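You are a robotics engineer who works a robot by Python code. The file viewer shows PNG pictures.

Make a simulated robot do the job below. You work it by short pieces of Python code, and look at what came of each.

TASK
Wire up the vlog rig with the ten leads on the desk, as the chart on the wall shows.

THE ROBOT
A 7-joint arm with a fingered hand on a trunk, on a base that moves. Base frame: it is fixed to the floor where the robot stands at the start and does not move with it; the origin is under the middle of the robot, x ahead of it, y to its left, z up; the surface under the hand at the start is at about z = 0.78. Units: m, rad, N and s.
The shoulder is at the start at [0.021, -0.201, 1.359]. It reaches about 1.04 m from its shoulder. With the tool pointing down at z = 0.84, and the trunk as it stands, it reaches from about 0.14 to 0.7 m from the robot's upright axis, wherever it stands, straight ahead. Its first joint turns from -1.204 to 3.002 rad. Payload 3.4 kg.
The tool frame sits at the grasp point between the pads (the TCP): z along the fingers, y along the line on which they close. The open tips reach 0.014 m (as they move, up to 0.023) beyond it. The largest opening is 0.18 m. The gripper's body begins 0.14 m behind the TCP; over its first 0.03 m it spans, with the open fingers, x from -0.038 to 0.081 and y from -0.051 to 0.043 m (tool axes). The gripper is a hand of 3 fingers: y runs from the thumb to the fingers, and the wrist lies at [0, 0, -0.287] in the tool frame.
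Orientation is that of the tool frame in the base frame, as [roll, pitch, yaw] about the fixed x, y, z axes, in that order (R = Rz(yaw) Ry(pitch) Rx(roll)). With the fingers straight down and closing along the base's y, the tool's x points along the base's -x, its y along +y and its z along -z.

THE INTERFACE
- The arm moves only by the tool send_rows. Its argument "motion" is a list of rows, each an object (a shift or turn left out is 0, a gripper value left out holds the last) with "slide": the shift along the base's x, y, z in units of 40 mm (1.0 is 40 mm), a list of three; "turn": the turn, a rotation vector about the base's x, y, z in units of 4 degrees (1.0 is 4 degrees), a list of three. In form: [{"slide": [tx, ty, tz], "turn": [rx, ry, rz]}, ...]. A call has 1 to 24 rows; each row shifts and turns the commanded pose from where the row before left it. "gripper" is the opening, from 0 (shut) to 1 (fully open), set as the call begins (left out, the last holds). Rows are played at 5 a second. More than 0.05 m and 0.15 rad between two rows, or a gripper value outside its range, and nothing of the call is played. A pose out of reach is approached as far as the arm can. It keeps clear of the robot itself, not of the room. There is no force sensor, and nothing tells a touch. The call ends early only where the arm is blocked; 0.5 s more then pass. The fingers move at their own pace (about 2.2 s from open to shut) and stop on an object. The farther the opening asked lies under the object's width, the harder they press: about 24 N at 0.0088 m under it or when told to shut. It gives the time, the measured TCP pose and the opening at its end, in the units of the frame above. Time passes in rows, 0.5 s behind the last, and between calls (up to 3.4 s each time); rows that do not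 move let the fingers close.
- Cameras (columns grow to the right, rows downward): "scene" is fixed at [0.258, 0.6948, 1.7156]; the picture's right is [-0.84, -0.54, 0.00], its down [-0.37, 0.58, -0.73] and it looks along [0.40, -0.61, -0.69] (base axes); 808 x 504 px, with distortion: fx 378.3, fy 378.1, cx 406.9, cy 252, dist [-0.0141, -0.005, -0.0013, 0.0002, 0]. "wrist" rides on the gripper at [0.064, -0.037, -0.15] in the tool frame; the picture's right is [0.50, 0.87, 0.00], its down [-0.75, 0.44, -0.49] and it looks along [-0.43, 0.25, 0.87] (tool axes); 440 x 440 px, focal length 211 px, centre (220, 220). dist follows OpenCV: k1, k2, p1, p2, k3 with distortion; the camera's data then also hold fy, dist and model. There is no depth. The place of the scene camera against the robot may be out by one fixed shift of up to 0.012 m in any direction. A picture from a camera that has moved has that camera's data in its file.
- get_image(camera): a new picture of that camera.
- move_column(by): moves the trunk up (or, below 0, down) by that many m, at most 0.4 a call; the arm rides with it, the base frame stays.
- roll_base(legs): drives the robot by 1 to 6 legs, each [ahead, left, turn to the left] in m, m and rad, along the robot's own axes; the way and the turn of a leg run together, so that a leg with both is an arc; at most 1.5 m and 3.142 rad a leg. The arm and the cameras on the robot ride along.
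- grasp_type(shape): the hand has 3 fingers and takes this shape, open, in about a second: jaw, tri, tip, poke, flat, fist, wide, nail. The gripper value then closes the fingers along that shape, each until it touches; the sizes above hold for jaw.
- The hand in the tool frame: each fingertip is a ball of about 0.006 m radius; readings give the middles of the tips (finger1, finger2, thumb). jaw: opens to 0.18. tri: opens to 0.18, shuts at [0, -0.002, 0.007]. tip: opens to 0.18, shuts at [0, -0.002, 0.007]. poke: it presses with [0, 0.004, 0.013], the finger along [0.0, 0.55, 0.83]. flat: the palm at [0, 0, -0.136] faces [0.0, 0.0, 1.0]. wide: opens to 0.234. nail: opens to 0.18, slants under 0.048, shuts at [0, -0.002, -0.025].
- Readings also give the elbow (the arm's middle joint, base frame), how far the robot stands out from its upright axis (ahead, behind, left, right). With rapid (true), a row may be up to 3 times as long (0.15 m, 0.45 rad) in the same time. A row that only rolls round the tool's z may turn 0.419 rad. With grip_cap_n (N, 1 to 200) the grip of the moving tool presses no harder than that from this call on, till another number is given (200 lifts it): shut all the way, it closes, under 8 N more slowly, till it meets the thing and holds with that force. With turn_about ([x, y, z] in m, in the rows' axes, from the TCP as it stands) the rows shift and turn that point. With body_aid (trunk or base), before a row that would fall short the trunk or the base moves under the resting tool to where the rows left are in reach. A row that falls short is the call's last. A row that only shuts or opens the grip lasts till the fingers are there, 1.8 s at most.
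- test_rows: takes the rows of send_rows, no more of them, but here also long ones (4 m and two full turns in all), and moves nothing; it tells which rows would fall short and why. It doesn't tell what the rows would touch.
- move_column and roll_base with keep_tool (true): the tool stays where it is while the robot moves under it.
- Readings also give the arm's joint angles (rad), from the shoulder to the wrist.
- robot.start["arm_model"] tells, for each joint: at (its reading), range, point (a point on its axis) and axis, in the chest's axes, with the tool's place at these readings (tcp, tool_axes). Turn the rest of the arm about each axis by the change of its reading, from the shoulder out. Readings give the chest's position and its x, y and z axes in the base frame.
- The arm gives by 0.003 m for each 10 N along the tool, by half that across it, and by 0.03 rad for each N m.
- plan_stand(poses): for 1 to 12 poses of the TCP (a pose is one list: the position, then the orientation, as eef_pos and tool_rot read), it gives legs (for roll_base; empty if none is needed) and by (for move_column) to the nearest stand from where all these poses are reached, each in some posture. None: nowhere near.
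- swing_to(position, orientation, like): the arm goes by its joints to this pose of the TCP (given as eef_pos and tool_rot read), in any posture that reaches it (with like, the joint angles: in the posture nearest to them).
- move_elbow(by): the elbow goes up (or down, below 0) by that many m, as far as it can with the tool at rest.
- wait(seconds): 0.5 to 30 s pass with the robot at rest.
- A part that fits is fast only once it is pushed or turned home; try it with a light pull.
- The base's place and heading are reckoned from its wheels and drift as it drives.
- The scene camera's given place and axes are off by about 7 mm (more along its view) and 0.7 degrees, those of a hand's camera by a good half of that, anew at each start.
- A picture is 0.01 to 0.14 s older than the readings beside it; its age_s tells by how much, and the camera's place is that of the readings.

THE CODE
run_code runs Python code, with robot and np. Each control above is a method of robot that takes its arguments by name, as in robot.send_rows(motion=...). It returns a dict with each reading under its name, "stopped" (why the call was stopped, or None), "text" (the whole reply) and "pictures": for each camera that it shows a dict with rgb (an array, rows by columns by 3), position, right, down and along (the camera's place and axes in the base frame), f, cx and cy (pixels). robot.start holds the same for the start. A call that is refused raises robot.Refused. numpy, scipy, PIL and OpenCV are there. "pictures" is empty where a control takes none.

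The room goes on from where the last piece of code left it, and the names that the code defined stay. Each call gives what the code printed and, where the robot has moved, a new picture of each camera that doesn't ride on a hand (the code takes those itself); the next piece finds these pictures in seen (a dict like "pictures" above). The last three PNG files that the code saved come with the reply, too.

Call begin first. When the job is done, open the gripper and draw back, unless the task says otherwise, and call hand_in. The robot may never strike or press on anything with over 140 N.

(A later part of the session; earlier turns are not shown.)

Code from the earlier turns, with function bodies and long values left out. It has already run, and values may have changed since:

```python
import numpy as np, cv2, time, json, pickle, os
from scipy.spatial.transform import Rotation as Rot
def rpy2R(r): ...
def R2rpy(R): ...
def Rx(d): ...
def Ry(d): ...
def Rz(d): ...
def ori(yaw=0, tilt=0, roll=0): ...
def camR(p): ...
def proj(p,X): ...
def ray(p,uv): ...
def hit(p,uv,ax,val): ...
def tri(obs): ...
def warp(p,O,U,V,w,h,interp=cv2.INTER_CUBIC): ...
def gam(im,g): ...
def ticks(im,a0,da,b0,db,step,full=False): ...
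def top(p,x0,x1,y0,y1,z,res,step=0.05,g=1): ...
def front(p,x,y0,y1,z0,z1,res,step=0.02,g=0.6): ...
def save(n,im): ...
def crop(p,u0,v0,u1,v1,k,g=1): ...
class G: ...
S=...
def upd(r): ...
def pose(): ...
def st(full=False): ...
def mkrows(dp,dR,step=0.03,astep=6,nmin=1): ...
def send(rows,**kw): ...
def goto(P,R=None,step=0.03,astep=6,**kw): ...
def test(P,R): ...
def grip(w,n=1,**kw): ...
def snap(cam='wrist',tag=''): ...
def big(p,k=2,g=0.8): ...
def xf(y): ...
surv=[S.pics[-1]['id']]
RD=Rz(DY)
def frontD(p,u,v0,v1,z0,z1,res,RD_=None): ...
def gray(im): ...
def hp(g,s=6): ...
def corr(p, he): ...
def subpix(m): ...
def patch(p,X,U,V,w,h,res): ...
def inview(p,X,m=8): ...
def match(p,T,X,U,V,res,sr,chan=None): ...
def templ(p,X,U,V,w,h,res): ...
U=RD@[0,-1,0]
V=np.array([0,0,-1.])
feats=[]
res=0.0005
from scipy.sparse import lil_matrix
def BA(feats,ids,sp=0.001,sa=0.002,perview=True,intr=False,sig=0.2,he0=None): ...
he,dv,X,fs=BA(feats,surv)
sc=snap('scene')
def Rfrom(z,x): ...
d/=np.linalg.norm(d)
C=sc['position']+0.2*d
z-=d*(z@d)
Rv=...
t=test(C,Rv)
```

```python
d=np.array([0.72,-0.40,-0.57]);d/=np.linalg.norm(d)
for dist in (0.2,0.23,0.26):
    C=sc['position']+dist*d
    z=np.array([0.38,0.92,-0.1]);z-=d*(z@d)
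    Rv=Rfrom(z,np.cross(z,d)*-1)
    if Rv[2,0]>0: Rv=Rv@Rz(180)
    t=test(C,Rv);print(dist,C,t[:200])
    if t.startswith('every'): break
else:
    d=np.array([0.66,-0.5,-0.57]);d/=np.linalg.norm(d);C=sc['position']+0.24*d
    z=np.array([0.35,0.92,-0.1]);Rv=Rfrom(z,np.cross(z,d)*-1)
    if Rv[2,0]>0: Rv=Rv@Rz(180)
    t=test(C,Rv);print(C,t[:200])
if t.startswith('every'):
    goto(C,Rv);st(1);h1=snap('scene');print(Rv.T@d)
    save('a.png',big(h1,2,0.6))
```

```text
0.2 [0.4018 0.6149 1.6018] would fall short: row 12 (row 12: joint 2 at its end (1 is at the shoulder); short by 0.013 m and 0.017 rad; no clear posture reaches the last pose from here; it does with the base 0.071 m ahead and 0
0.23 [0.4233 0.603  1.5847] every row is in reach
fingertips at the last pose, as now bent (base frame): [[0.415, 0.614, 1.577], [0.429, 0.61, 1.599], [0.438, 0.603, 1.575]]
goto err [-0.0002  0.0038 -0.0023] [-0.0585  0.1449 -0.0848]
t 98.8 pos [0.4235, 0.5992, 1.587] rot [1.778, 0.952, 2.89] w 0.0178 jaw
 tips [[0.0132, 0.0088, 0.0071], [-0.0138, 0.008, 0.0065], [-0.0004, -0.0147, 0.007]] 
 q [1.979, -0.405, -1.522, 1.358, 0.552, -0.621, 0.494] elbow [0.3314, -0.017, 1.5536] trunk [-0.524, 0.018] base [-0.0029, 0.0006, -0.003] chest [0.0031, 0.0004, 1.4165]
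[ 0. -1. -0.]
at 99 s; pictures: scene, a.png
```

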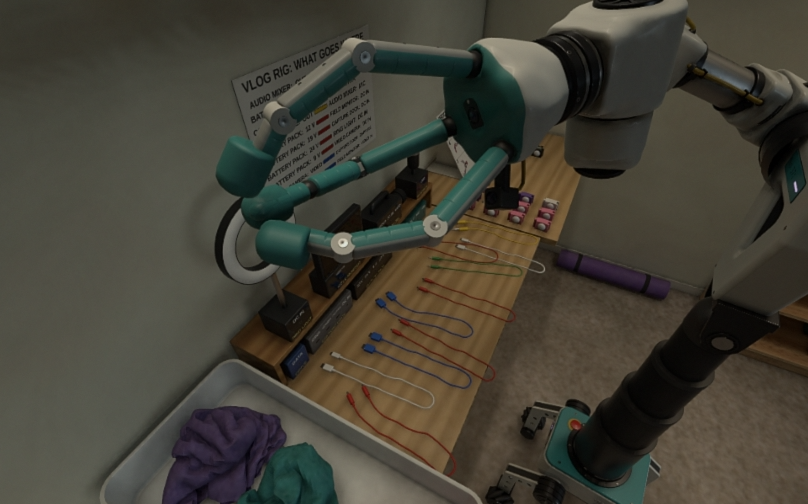

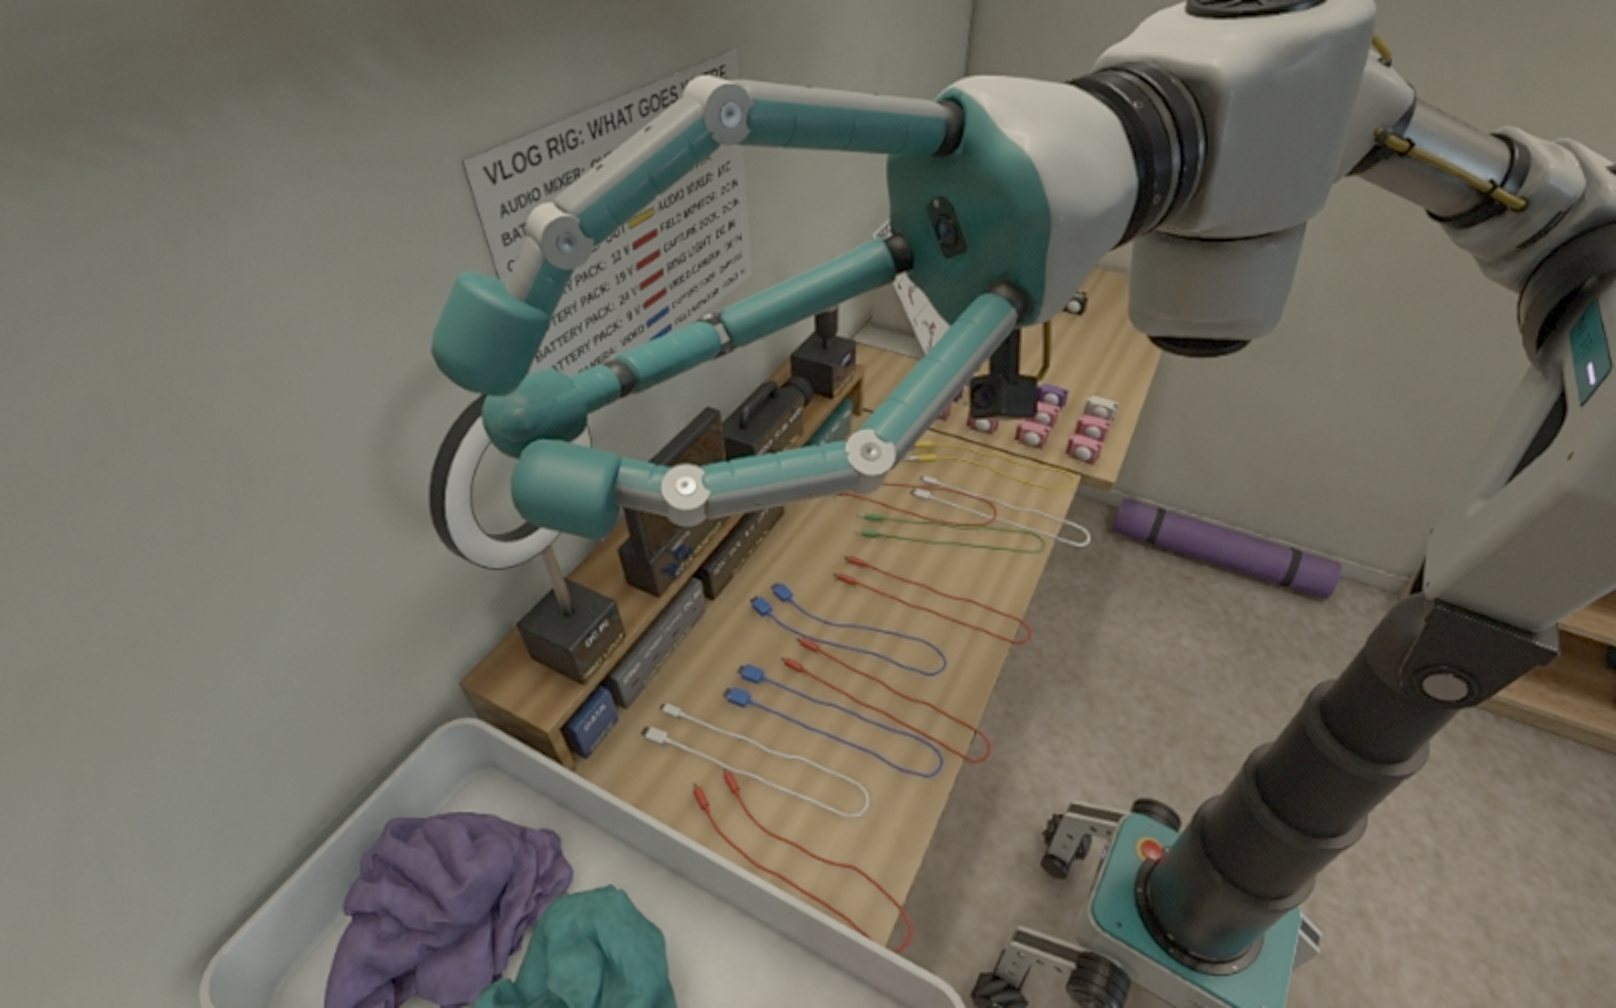

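```python
goto(C,Rv@Rz(30))
def fview(h,az=150,res=0.0004,r0=-0.03,r1=0.10,z0=-0.16,z1=0.03):
    P=np.array(h['r']['eef_pos']);R=rpy2R(h['r']['tool_rot']);e=R@[np.cos(np.radians(az)),np.sin(np.radians(az)),0]
    im=warp(h,P+e*r0+R[:,2]*z0,e*res,R[:,2]*res,int((r1-r0)/res),int((z1-z0)/res))
    return ticks(gam(im,0.6),r0,res,z0,res,0.02)
hs={}
for sh,ws in (('jaw',(0.018,0.035,0.06)),('tip',(0.018,)),('nail',(0.018,))):
    upd(robot.grasp_type(shape=sh))
    for wd in ws:
        grip(wd,n=3);hs[sh,wd]=snap('scene');print(sh,wd,S.r['fingertips'])
save('a.png',np.hstack([fview(h) for h in hs.values()]))
hs2={}
for sh in ('poke','flat','fist','wide'):
    upd(robot.grasp_type(shape=sh)); hs2[sh,1]=snap('scene');print(sh,S.r['fingertips'])
    if sh in('wide',): grip(0.018,n=3);hs2[sh,0]=snap('scene');print(sh,S.r['width'],S.r['fingertips'])
save('b.png',np.hstack([fview(h,r0=-0.06,r1=0.1,res=0.0005) for h in hs2.values()]))
```

```text
jaw 0.018 [[0.0123, 0.007, 0.0073], [-0.0135, 0.0066, 0.0072], [-0.0004, -0.0143, 0.0073]]
jaw 0.035 [[0.0201, 0.0118, 0.0062], [-0.0209, 0.0119, 0.0074], [-0.0002, -0.0241, 0.0064]]
jaw 0.06 [[0.0307, 0.0179, 0.007], [-0.0329, 0.0183, 0.0072], [-0.0001, -0.0361, 0.0072]]
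tip 0.018 [[0.0125, 0.0083, 0.0071], [-0.0131, 0.0066, 0.0068], [0.0003, -0.0151, 0.007]]
nail 0.018 [[0.013, 0.0079, -0.0246], [-0.013, 0.0082, -0.0251], [0.0002, -0.0148, -0.0251]]
poke [[0.0132, 0.0081, -0.0445], [-0.0132, 0.0056, -0.0449], [0.0009, 0.0037, 0.0077]]
flat [[0.0012, 0.0093, 0.0208], [-0.0036, -0.0011, 0.0204], [-0.0002, 0.0772, -0.0175]]
fist [[-0.0402, -0.0252, -0.1203], [0.0373, -0.0212, -0.1424], [-0.0004, 0.0849, -0.0346]]
wide [[0.0852, 0.0454, 0.0047], [-0.0889, 0.0468, 0.0027], [0.0001, -0.1147, -0.003]]
wide 0.0235 [[0.0148, 0.0096, 0.0069], [-0.0144, 0.0082, 0.0072], [-0.0009, -0.0175, 0.0067]]
at 123 s; pictures: scene, a.png, b.png
```

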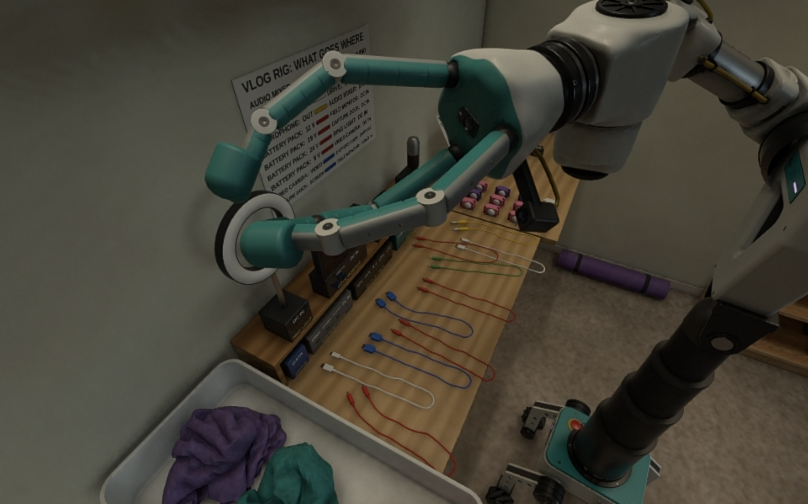

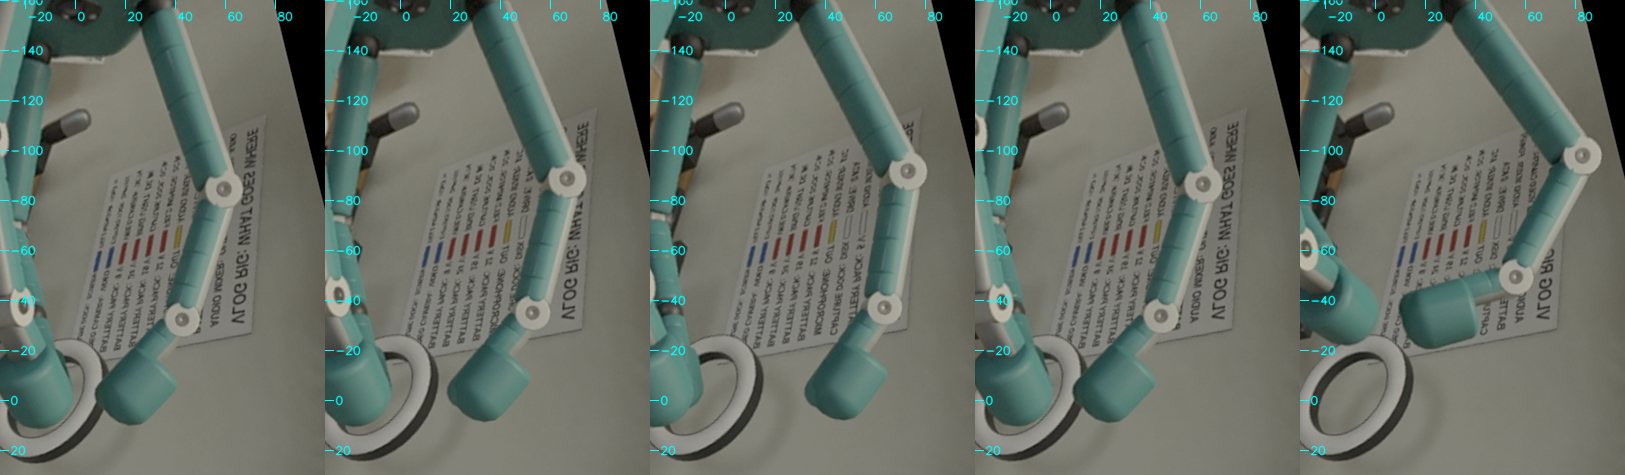

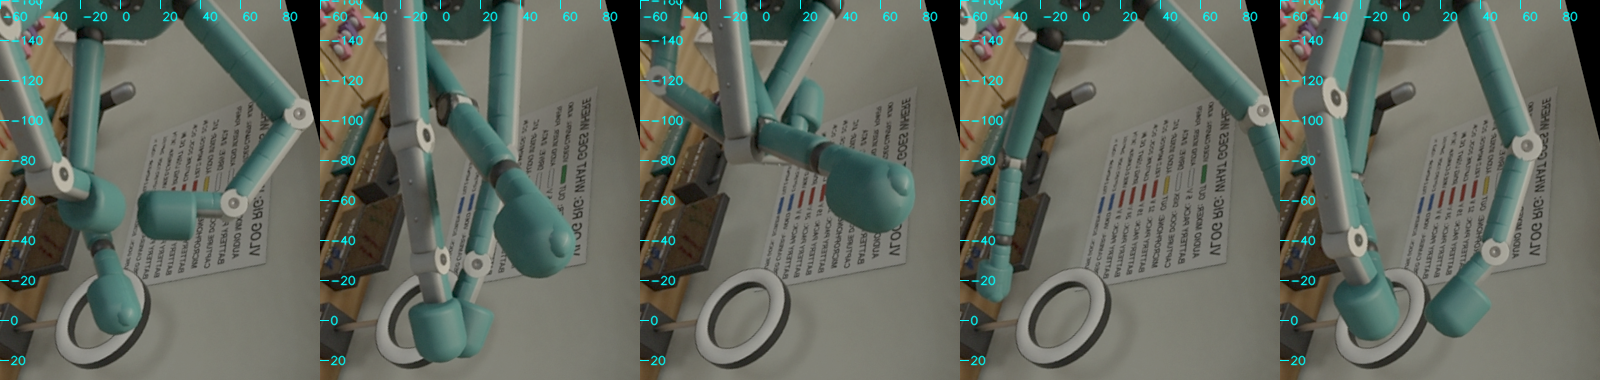

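```python
upd(robot.grasp_type(shape='jaw'))
goto(C+np.array([0.0,-0.0,-0.02]),Rv@Rz(30))
hs3={}
for wd in (0.18,0.12,0.018):
    grip(wd,n=4);hs3[wd]=snap('scene');print(wd,S.r['fingertips'])
save('a.png',np.hstack([fview(h,r0=-0.01,r1=0.13,res=0.0003) for h in hs3.values()]))
ims=[fview(hs3[0.018],r0=-0.005,r1=0.06,z0=-0.045,z1=0.02,res=0.00015)]
for a in (0,60,90):
    goto(C+np.array([0.0,-0.0,-0.02]),Rv@Rz(30-a)) if a else None
    if a: h=snap('scene');hs3['a',a]=h; uv=proj(h,np.array(S.r['eef_pos'])).astype(int); ims.append(cv2.resize(crop(h,uv[0]-45,uv[1]-70,uv[0]+95,uv[1]+70,4,0.6),(433,433)))
save('b.png',np.hstack([i[:433,:433] for i in ims]))
```

```text
0.18 [[0.0827, 0.0486, 0.0068], [-0.083, 0.0479, 0.0073], [-0.0009, -0.097, 0.0082]]
0.12 [[0.0572, 0.0328, 0.0087], [-0.0576, 0.033, 0.007], [0.0001, -0.0661, 0.008]]
0.018 [[0.013, 0.0069, 0.0067], [-0.0133, 0.008, 0.0071], [-0.0007, -0.0149, 0.0069]]
at 135 s; pictures: scene, a.png, b.png
```

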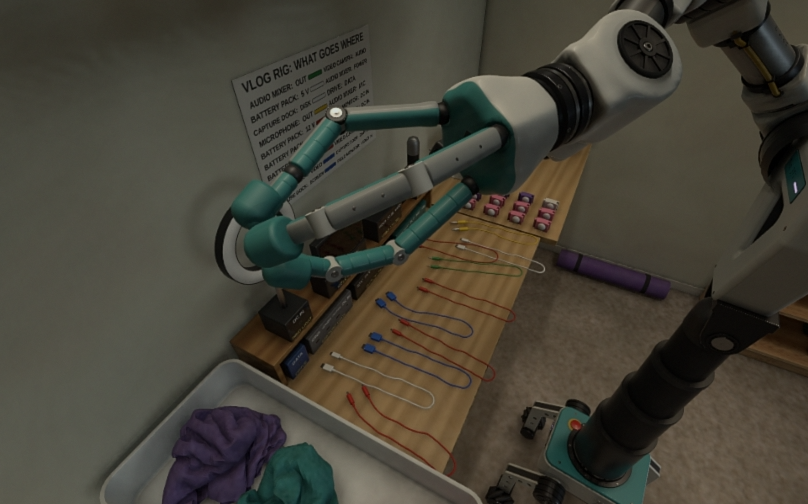

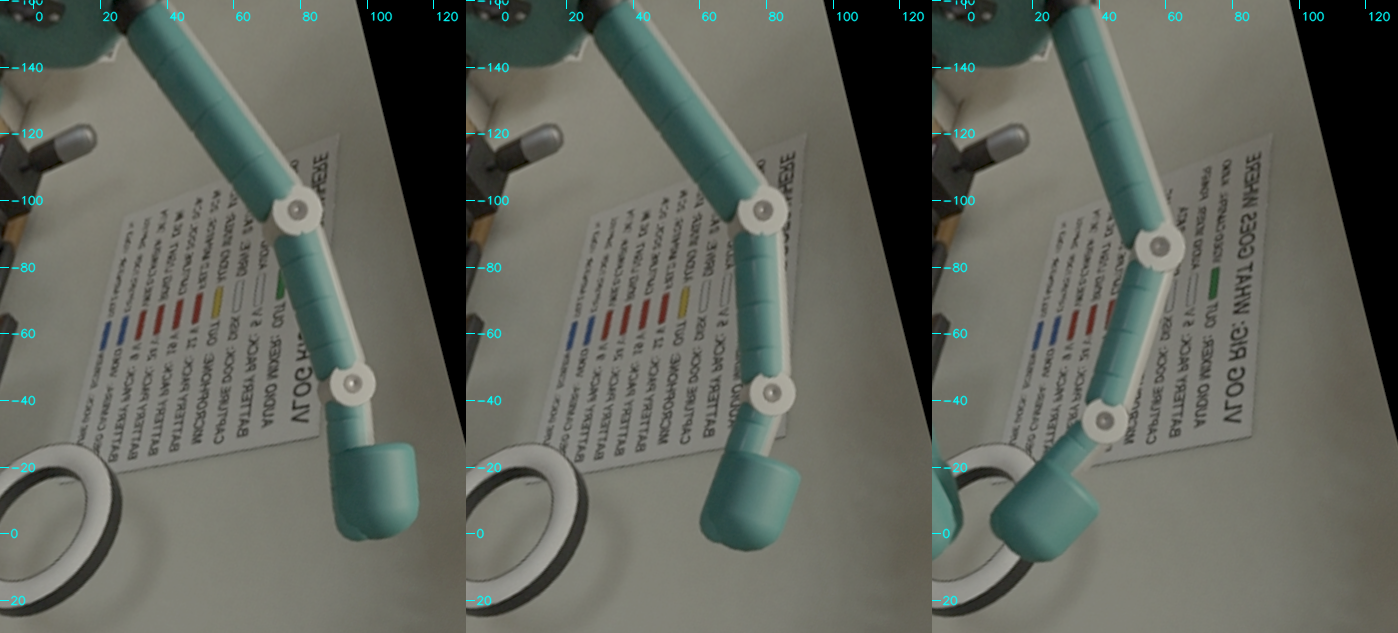

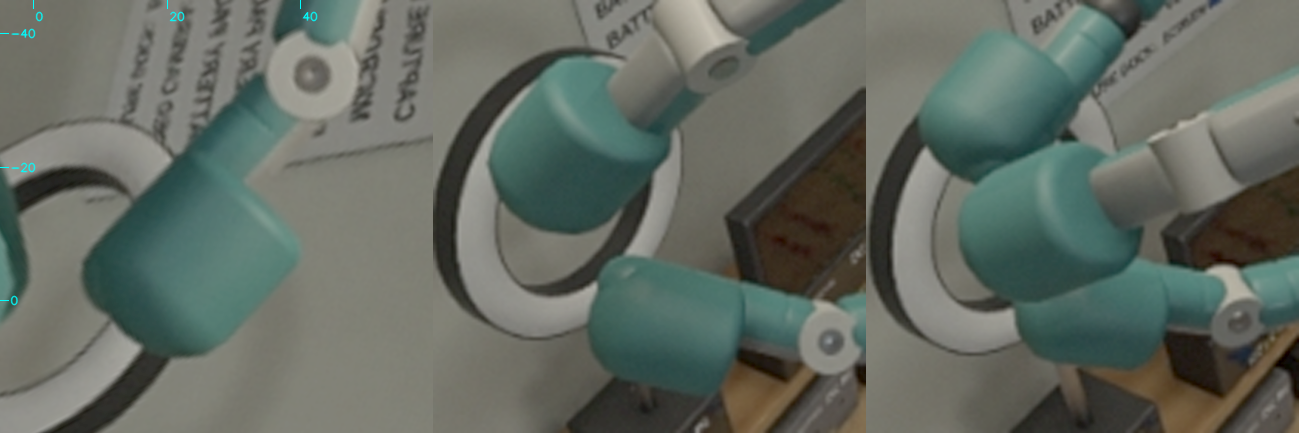

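```python
grip(0.12,n=2)
goto([0.5,0.3,1.45],ori(40,60))
goto([0.58,0.0,1.25],ori(0,30)); upd(robot.move_column(by=-0.2)); st(1)
cal=[]
plan=[(0.66,-0.03,0.87,0,0),(0.66,-0.03,0.87,-45,0),(0.66,0.0,0.87,-85,0),(0.66,0.0,0.88,-110,5),(0.68,0.02,0.87,-40,30),(0.68,0.02,0.87,10,30),(0.66,0.03,0.87,50,25),(0.64,0.03,0.87,85,10),(0.63,0.03,0.88,110,0),(0.62,0.03,0.87,40,-15),(0.62,0.05,0.93,0,-15)]
for x,y,z,yaw,t in plan:
    P=[x,y,z];R=ori(yaw,t)
    tt=test(P,R)
    if not tt.startswith('every'): print(yaw,tt[:150]); continue
    goto(P,R); w=snap(tag='cal'); cal.append(w['id']); print(w['id'],S.r['eef_pos'],S.r['joint angles'],S.r['elbow'])
ims=[big(S.pics[i],1,0.8) for i in cal]
while len(ims)<12: ims.append(ims[0]*0)
save('a.png',np.vstack([np.hstack(ims[:4]),np.hstack(ims[4:8]),np.hstack(ims[8:])]))
```

```text
t 146.6 pos [0.5786, 0.002, 1.05] rot [-3.141, 0.518, -3.142] w 0.1213 jaw
 tips [[0.0565, 0.0326, 0.0082], [-0.0566, 0.033, 0.0077], [0.0006, -0.0662, 0.0082]] 
 q [1.906, 0.503, -1.702, 2.192, 1.257, -1.499, 0.143] elbow [0.3766, -0.3579, 1.3075] trunk [-0.324, 0.218] base [-0.0028, 0.0006, -0.003] chest [0.0189, -0.0046, 1.2154]
51 [0.6612, -0.0318, 0.8675] [1.616, 0.337, -1.721, 1.44, 1.578, -1.415, -0.466] [0.4073, -0.2984, 1.2083]
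52 [0.6596, -0.0299, 0.8707] [1.62, 0.326, -1.731, 1.431, 1.588, -1.414, 0.321] [0.4103, -0.2929, 1.2175]
53 [0.6601, 0.0019, 0.8701] [1.613, 0.257, -1.726, 1.374, 1.597, -1.419, 1.028] [0.416, -0.2674, 1.2158]
54 [0.6616, -0.0002, 0.8806] [1.66, 0.201, -1.754, 1.321, 1.634, -1.487, 1.463] [0.4199, -0.2458, 1.2255]
55 [0.6786, 0.0193, 0.8705] [1.74, 0.082, -2.025, 1.555, 1.25, -1.438, 0.672] [0.4213, -0.2013, 1.2401]
56 [0.6811, 0.021, 0.869] [1.782, 0.367, -2.119, 1.84, 0.981, -0.981, 0.007] [0.4027, -0.3107, 1.2604]
57 [0.66, 0.0314, 0.8706] [1.895, 0.422, -2.175, 1.803, 1.45, -0.654, -0.993] [0.3896, -0.3339, 1.2921]
58 [0.6389, 0.0292, 0.8685] [1.812, 0.288, -2.014, 1.527, 1.845, -1.035, -1.92] [0.4075, -0.2809, 1.2789]
59 [0.6303, 0.0299, 0.8823] [1.819, 0.187, -1.998, 1.475, 1.813, -1.215, -2.29] [0.4163, -0.2448, 1.2908]
60 [0.6188, 0.0296, 0.8692] [1.827, -0.049, -2.108, 1.117, 2.096, -1.436, -1.267] [0.4153, -0.1567, 1.2722]
61 [0.6211, 0.0504, 0.9299] [1.915, -0.021, -2.089, 1.058, 2.3, -1.447, -0.686] [0.4094, -0.1664, 1.3099]
at 170 s; pictures: scene, a.png
```

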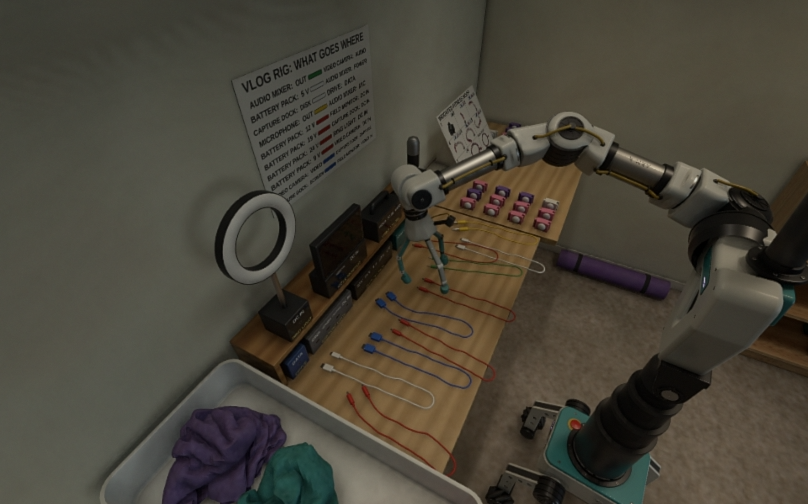

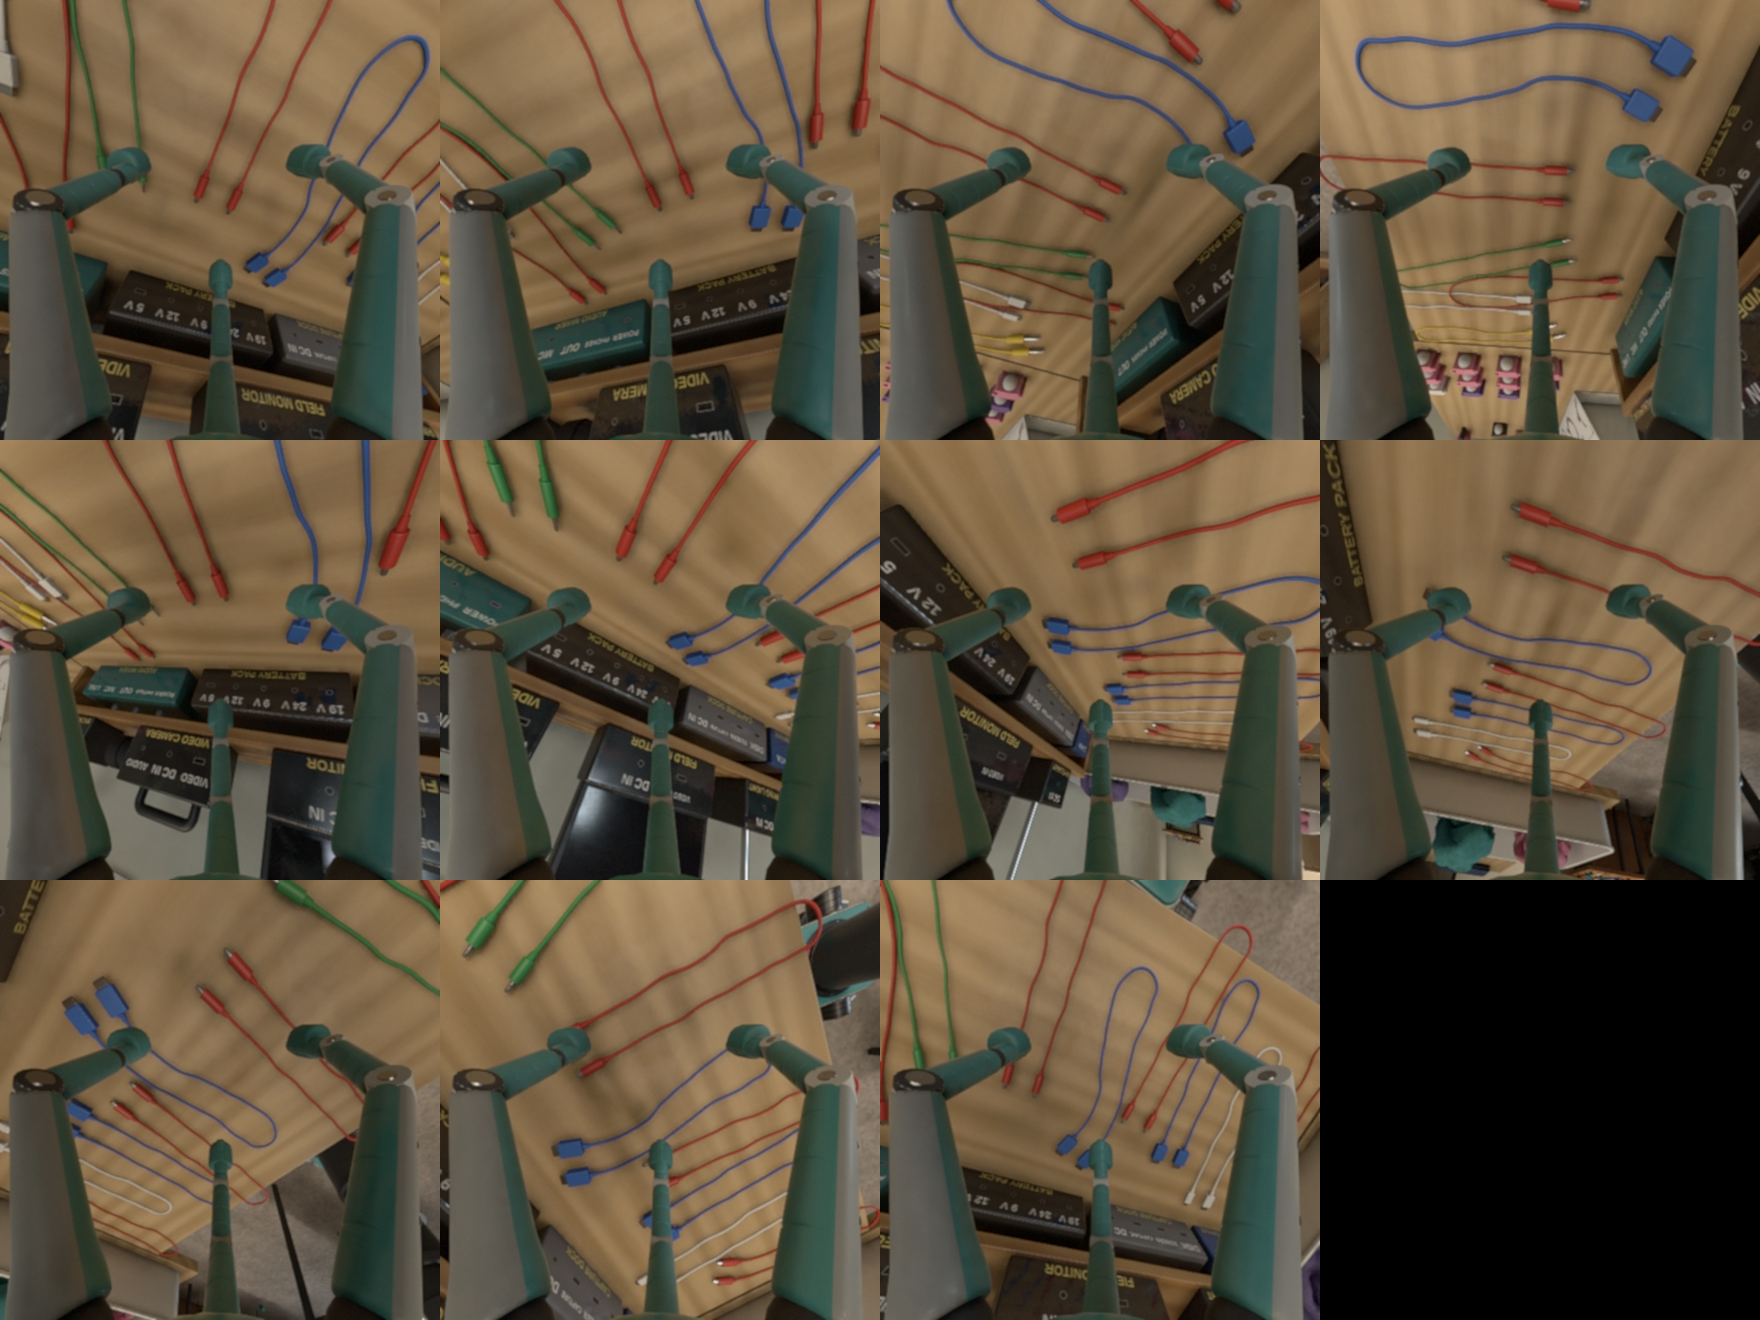

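```python
def applyv(p,he,d=None):
    q=corr(p,he)
    if d is not None:
        q['position']=q['position']+d[:3];R=Rot.from_rotvec(d[3:]).as_matrix()@camR(q);q['right'],q['down'],q['along']=R.T
    return q
CP={i:applyv(S.pics[i],he,dv[k]) for k,i in enumerate(surv)}
for f,x in zip(fs,X): f['X']=x
for i in cal: CP[i]=applyv(S.pics[i],he)
def rematch(ids,sr=8,thr=0.75):
    for f in fs:
        f['T']=templ(CP[f['ref']],f['X'],U,V,48,32,res);obs=[]
        for i in ids:
            q=CP[i];d=f['X']-q['position']
            if not inview(q,f['X']) or np.linalg.norm(d)>0.45 or d@RD[:,0]/np.linalg.norm(d)<0.4: continue
            m=match(q,f['T'],f['X'],U,V,res,sr)
            if m and m[1]>thr: obs.append((i,m[0],m[1]))
        f['obs']=obs
ids=surv+cal
rematch(ids,12)
print({i:sum(o[0]==i for f in fs for o in f['obs']) for i in ids})
he,dv,X,fs=BA(fs,ids,sp=0.0006,sa=0.001)
CP={i:applyv(S.pics[i],he,dv[k]) for k,i in enumerate(ids)}
for f,x in zip(fs,X): f['X']=x
for dvn in ('mixer','bat','dock','drive','mic','cam','mon','ring'):
    P=np.array([f['X'] for f in fs if f['dev']==dvn]);A=np.c_[np.ones(len(P)),P[:,1]-P[:,1].mean(),P[:,2]-P[:,2].mean()];c=np.linalg.lstsq(A,P[:,0],rcond=None)[0]
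    print(dvn,P.mean(0),'yaw',-np.degrees(c[1]).round(2),'lean',np.degrees(c[2]).round(2),'res',(A@c-P[:,0]).std()*1000,np.sort(P[:,2]))
P=np.array([f['X'] for f in fs]);A=np.c_[np.ones(len(P)),P[:,1],P[:,2]>0.88];c=np.linalg.lstsq(A,P[:,0],rcond=None)[0];print(c,-np.degrees(np.arctan(c[1])),(A@c-P[:,0]).std())
```

```text
{17: 23, 18: 15, 19: 7, 20: 28, 21: 23, 22: 28, 23: 33, 24: 30, 25: 32, 26: 31, 27: 27, 28: 33, 29: 27, 30: 29, 31: 28, 32: 21, 33: 26, 51: 16, 52: 20, 53: 14, 54: 11, 55: 23, 56: 25, 57: 17, 58: 5, 59: 1, 60: 6, 61: 16}
n 595 med 0.058 90% 0.136 he mm [ 0.5579 -1.0488 -2.0147] deg [ 0.0278 -0.2557  0.719 ] [ 0.  -0.5 -0.5] 
  sd [0.2513 0.3114 0.264 ] [0.0314 0.0319 0.0307] [0.001 0.001 0.001] view sd [0.4891 0.5472 0.544 ] [0.0428 0.0281 0.0319]
mixer [ 0.8625 -0.2145  0.8225] yaw 5.41 lean -0.16 res 0.06815919209849275 [0.7917 0.7922 0.7928 0.7934 0.8374 0.8382 0.8391 0.8399 0.8403 0.8408 0.8412]
bat [0.8386 0.0379 0.8184] yaw 5.47 lean -0.29 res 0.059266322291715294 [0.7913 0.7921 0.7927 0.7932 0.8373 0.8384 0.8393 0.8399 0.841 ]
dock [0.8171 0.2623 0.8223] yaw 5.48 lean -0.1 res 0.0821955055469543 [0.7919 0.7926 0.7932 0.794  0.8377 0.838  0.8387 0.8391 0.8396 0.8401 0.8408]
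drive [0.8022 0.4193 0.816 ] yaw 6.09 lean -0.41 res 0.014992318509183485 [0.7922 0.7927 0.8392 0.8397]
mic [ 0.8807 -0.3247  0.9184] yaw 5.3 lean 0.03 res 0.015222627180656185 [0.9061 0.9063 0.9068 0.9544]
cam [ 0.8584 -0.0859  0.9303] yaw 5.52 lean -0.02 res 0.03490811400325726 [0.9056 0.9062 0.9066 0.9072 0.9536 0.954  0.9543 0.9547]
mon [0.8354 0.1546 0.9199] yaw 5.46 lean -0.14 res 0.022754253691942953 [0.9057 0.9059 0.9062 0.9063 0.9068 0.954  0.9543]
ring [0.8149 0.37   0.9252] yaw 5.58 lean -0.38 res 0.06188231379334479 [0.9057 0.9059 0.9061 0.9542 0.9543]
[ 0.8421 -0.0951  0.0079] 5.4332096657524 0.00014749804288399806
at 170 s; pictures: none, as the robot has not moved
```

```python
DY=5.433;RD=Rz(DY);U=RD@[0,-1,0];HE=he.copy()
PD=np.array([f['X'] for f in fs])@RD
UL=PD[PD[:,2]<0.88,0].mean();UU=PD[PD[:,2]>0.88,0].mean();print(UL,UU)
# hand mask at opening 0.12 from the pictures themselves
stack=np.array([S.pics[i]['rgb'] for i in ids]).astype(float)
mask12=np.zeros((440,440),np.uint8)
for poly in ([(0,440),(0,185),(50,180),(100,160),(115,140),(155,140),(157,178),(85,215),(120,410),(120,440)],[(198,440),(202,255),(240,255),(248,440)],[(283,140),(330,140),(360,165),(420,180),(432,440),(320,440),(355,220),(283,180)],[(100,440),(100,425),(340,425),(340,440)]):
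    cv2.fillPoly(mask12,[np.array(poly)],255)
def mosaic(u,v0,v1,z0,z1,res):
    acc=0;wt=0
    w,h=int(round((v1-v0)/res)),int(round((z1-z0)/res));jj,ii=np.meshgrid(np.arange(w),np.arange(h))
    Xw=np.stack([np.full(jj.shape,u),v1-jj*res,z1-ii*res],-1)@RD.T
    for i in surv:
        q=CP[i];im=frontD(q,u,v0,v1,z0,z1,res).astype(float)
        m=warp({**q,'rgb':cv2.erode(255-mask12,np.ones((5,5)),borderValue=0)},RD@[u,v1,z1],RD@[0,-res,0],[0,0,-res],w,h,cv2.INTER_LINEAR)/255.
        d=Xw-q['position'];zc=d@q['along'];sc_=(d@RD[:,0])/np.maximum(zc,0.05)**3
        W=cv2.GaussianBlur(m,(0,0),4)*m*sc_**3
        acc=acc+im*W[...,None];wt=wt+W
    return (acc/(wt[...,None]+1e-9)).clip(0,255).astype(np.uint8)
r_=0.00025
ML=mosaic(UL,-0.48,0.42,0.775,0.865,r_);MU=mosaic(UU,-0.48,0.42,0.89,0.98,r_)
def show(M,z1): return [ticks(gam(M[:,k*1800:(k+1)*1800],0.55),0.42-k*0.45,-r_,z1,-r_,0.02) for k in range(2)]
save('a.png',np.vstack(show(ML,0.865)+show(MU,0.98)))
```

```text
0.8383392930924523 0.8462496478877973
at 170 s; pictures: a.png
```

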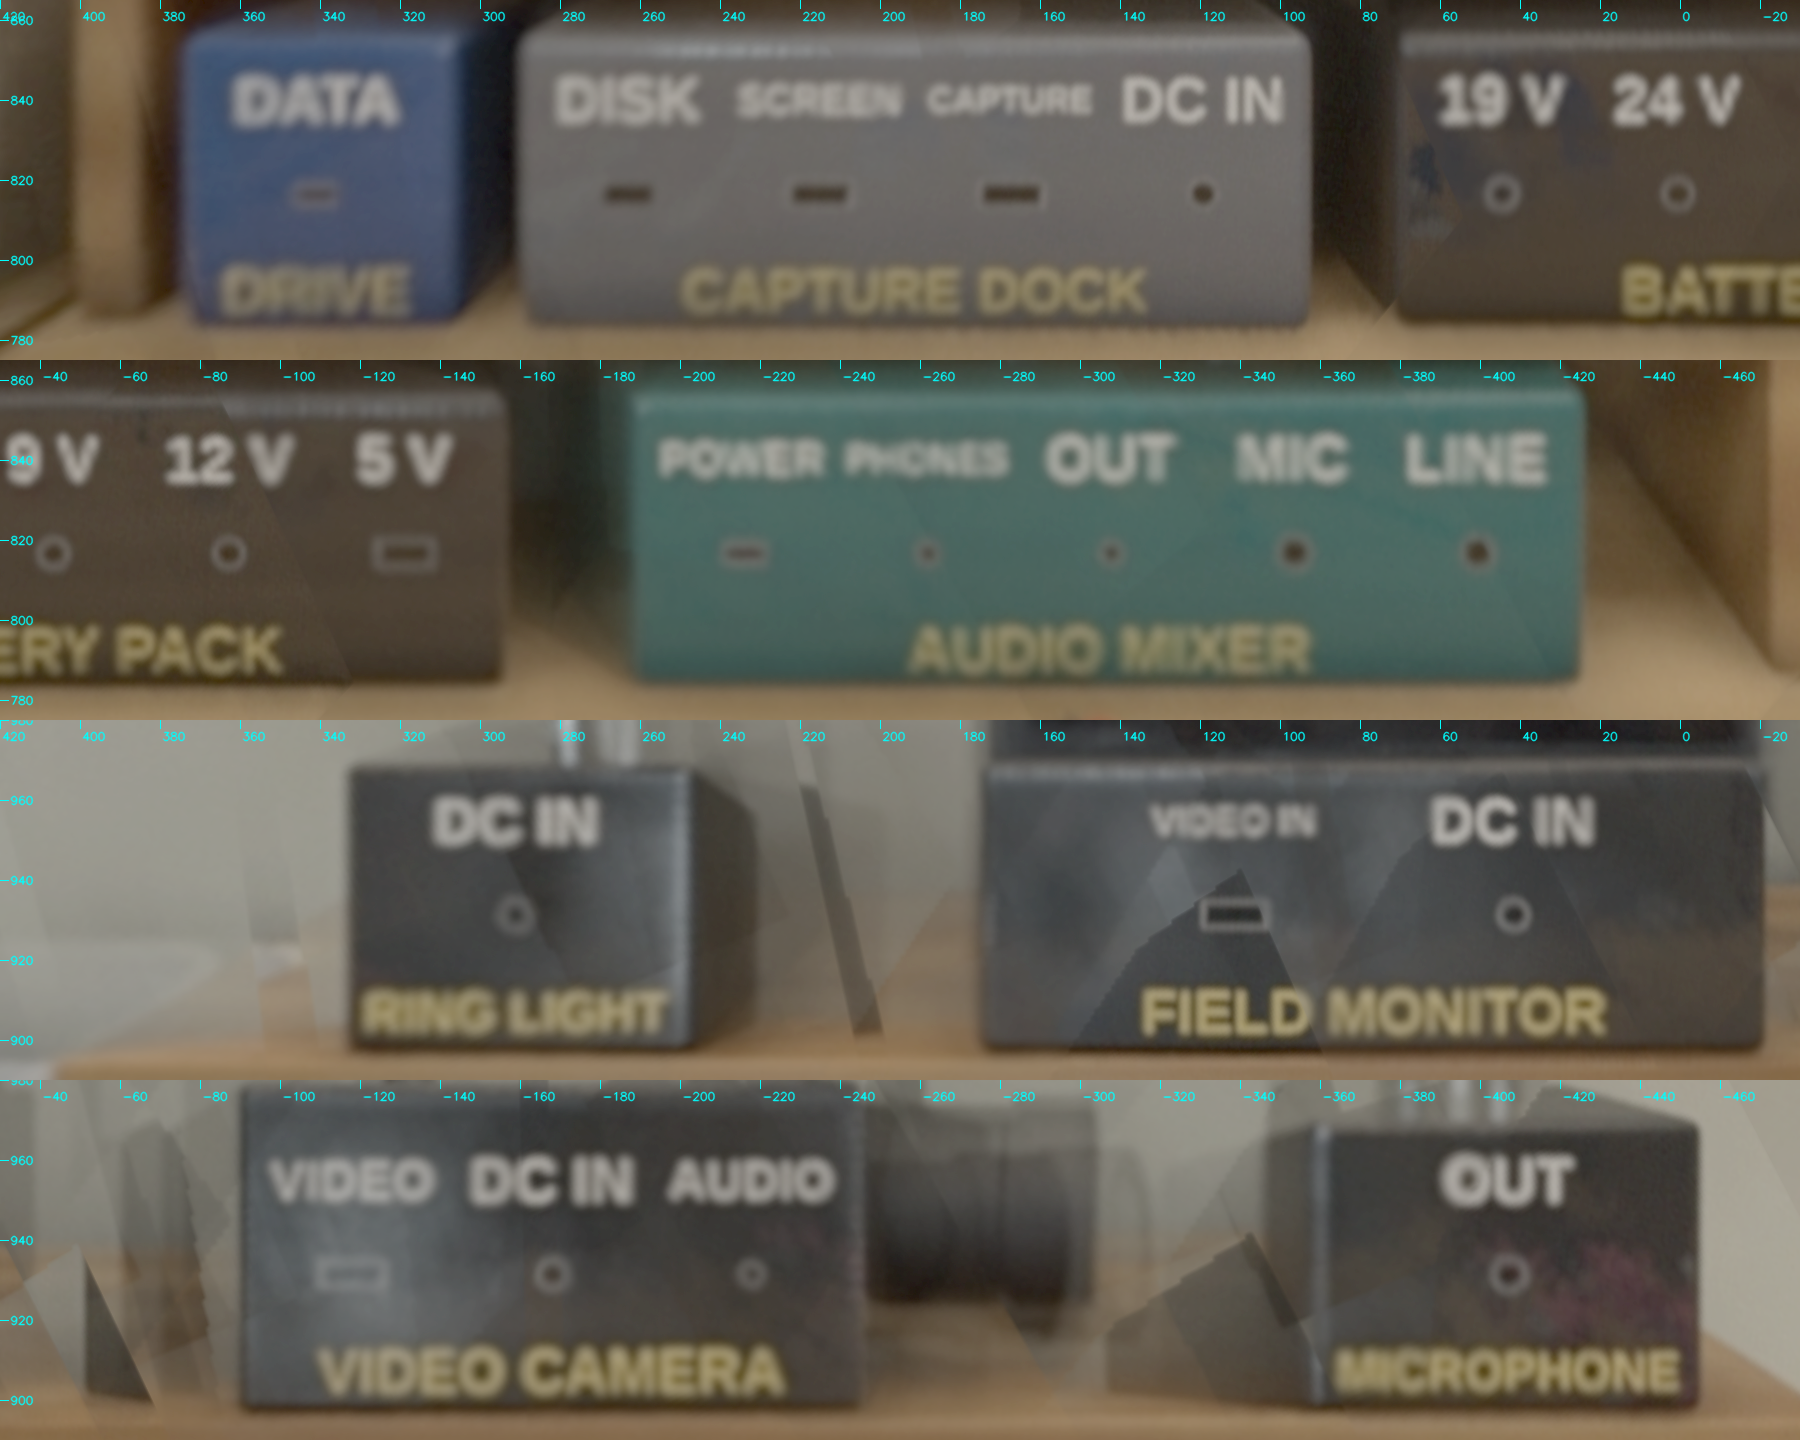

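```python
SK0={'drive.DATA':(0.3415,0),'dock.DISK':(0.263,0),'dock.SCREEN':(0.215,0),'dock.CAPTURE':(0.167,0),'dock.DC':(0.1193,0),'bat.19':(0.0447,0),'bat.24':(0.0006,0),'bat.9':(-0.0433,0),'bat.12':(-0.0872,0),'bat.5':(-0.1313,0),'mix.POWER':(-0.216,0),'mix.PHONES':(-0.262,0),'mix.OUT':(-0.3078,0),'mix.MIC':(-0.3536,0),'mix.LINE':(-0.3993,0),
'ring.DC':(0.2912,1),'mon.VIDEO':(0.1112,1),'mon.DC':(0.0416,1),'cam.VIDEO':(-0.1178,1),'cam.DC':(-0.168,1),'cam.AUDIO':(-0.2178,1),'mic.OUT':(-0.4072,1)}
SK={};tiles=[]
for k,(v,up) in SK0.items():
    M,z1,z=(MU,0.98,0.9315) if up else (ML,0.865,0.8167)
    j=int(round((0.42-v)/r_));i=int(round((z1-z)/r_));g=hp(gray(gam(M,0.6)),10)
    I=g[i-30:i+31,j-52:j+53];T=I[8:-8,8:-8][::-1,::-1].copy()
    m=subpix(cv2.matchTemplate(I,T,cv2.TM_CCOEFF_NORMED));jj=j+(m[0]-8)/2;ii=i+(m[1]-8)/2
    SK[k]=np.array([UU if up else UL,0.42-jj*r_,z1-ii*r_]);print(k,SK[k]*1000,round(float(m[2]),2))
ZD=0.7835
def topD(p,u0,u1,v0,v1,z,res,step=0.01,g=0.8):
    im=warp(p,RD@[u1,v1,z],RD@[0,-res,0],RD@[-res,0,0],int(round((v1-v0)/res)),int(round((u1-u0)/res)))
    return ticks(gam(im,g),v1,-res,u1,-res,step)
a=np.hstack([topD(CP[i],0.62,0.71,-0.13,-0.05,0.789,0.0002) for i in (57,58,59,55)])
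b=np.hstack([topD(CP[i],0.71,0.80,-0.02,0.06,0.789,0.0002) for i in (54,59,60,26)])
c=np.hstack([topD(CP[i],u,u+0.09,v,v+0.08,0.789,0.0002) for i,u,v in ((56,0.65,-0.22),(60,0.65,-0.22),(17,0.60,-0.37),(19,0.66,-0.44))])
save('a.png',np.vstack([a,b,c]))
```

```text
drive.DATA [838.3393 341.2386 816.445 ] 0.91
dock.DISK [838.3393 263.0578 816.4793] 0.98
dock.SCREEN [838.3393 215.0964 816.5574] 0.99
dock.CAPTURE [838.3393 167.2544 816.5733] 0.99
dock.DC [838.3393 119.3274 816.6117] 0.99
bat.19 [838.3393  44.5448 816.624 ] 0.98
bat.24 [838.3393   0.6074 816.6526] 0.99
bat.9 [838.3393 -43.2765 816.7157] 0.98
bat.12 [838.3393 -87.1426 816.782 ] 0.97
bat.5 [ 838.3393 -131.1555  816.7227] 0.97
mix.POWER [ 838.3393 -216.0709  816.7664] 0.97
mix.PHONES [ 838.3393 -261.9287  816.7297] 0.91
mix.OUT [ 838.3393 -307.7809  816.8617] 0.92
mix.MIC [ 838.3393 -353.534   816.9831] 0.98
mix.LINE [ 838.3393 -399.3121  816.9409] 0.96
ring.DC [846.2496 291.1844 931.3501] 0.89
mon.VIDEO [846.2496 111.3546 931.4488] 0.91
mon.DC [846.2496  41.678  931.4093] 0.98
cam.VIDEO [ 846.2496 -117.9508  931.6378] 0.92
cam.DC [ 846.2496 -168.0818  931.5361] 0.92
cam.AUDIO [ 846.2496 -217.8252  931.5905] 0.95
mic.OUT [ 846.2496 -407.2605  931.463 ] 0.95
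at 170 s; pictures: a.png
```

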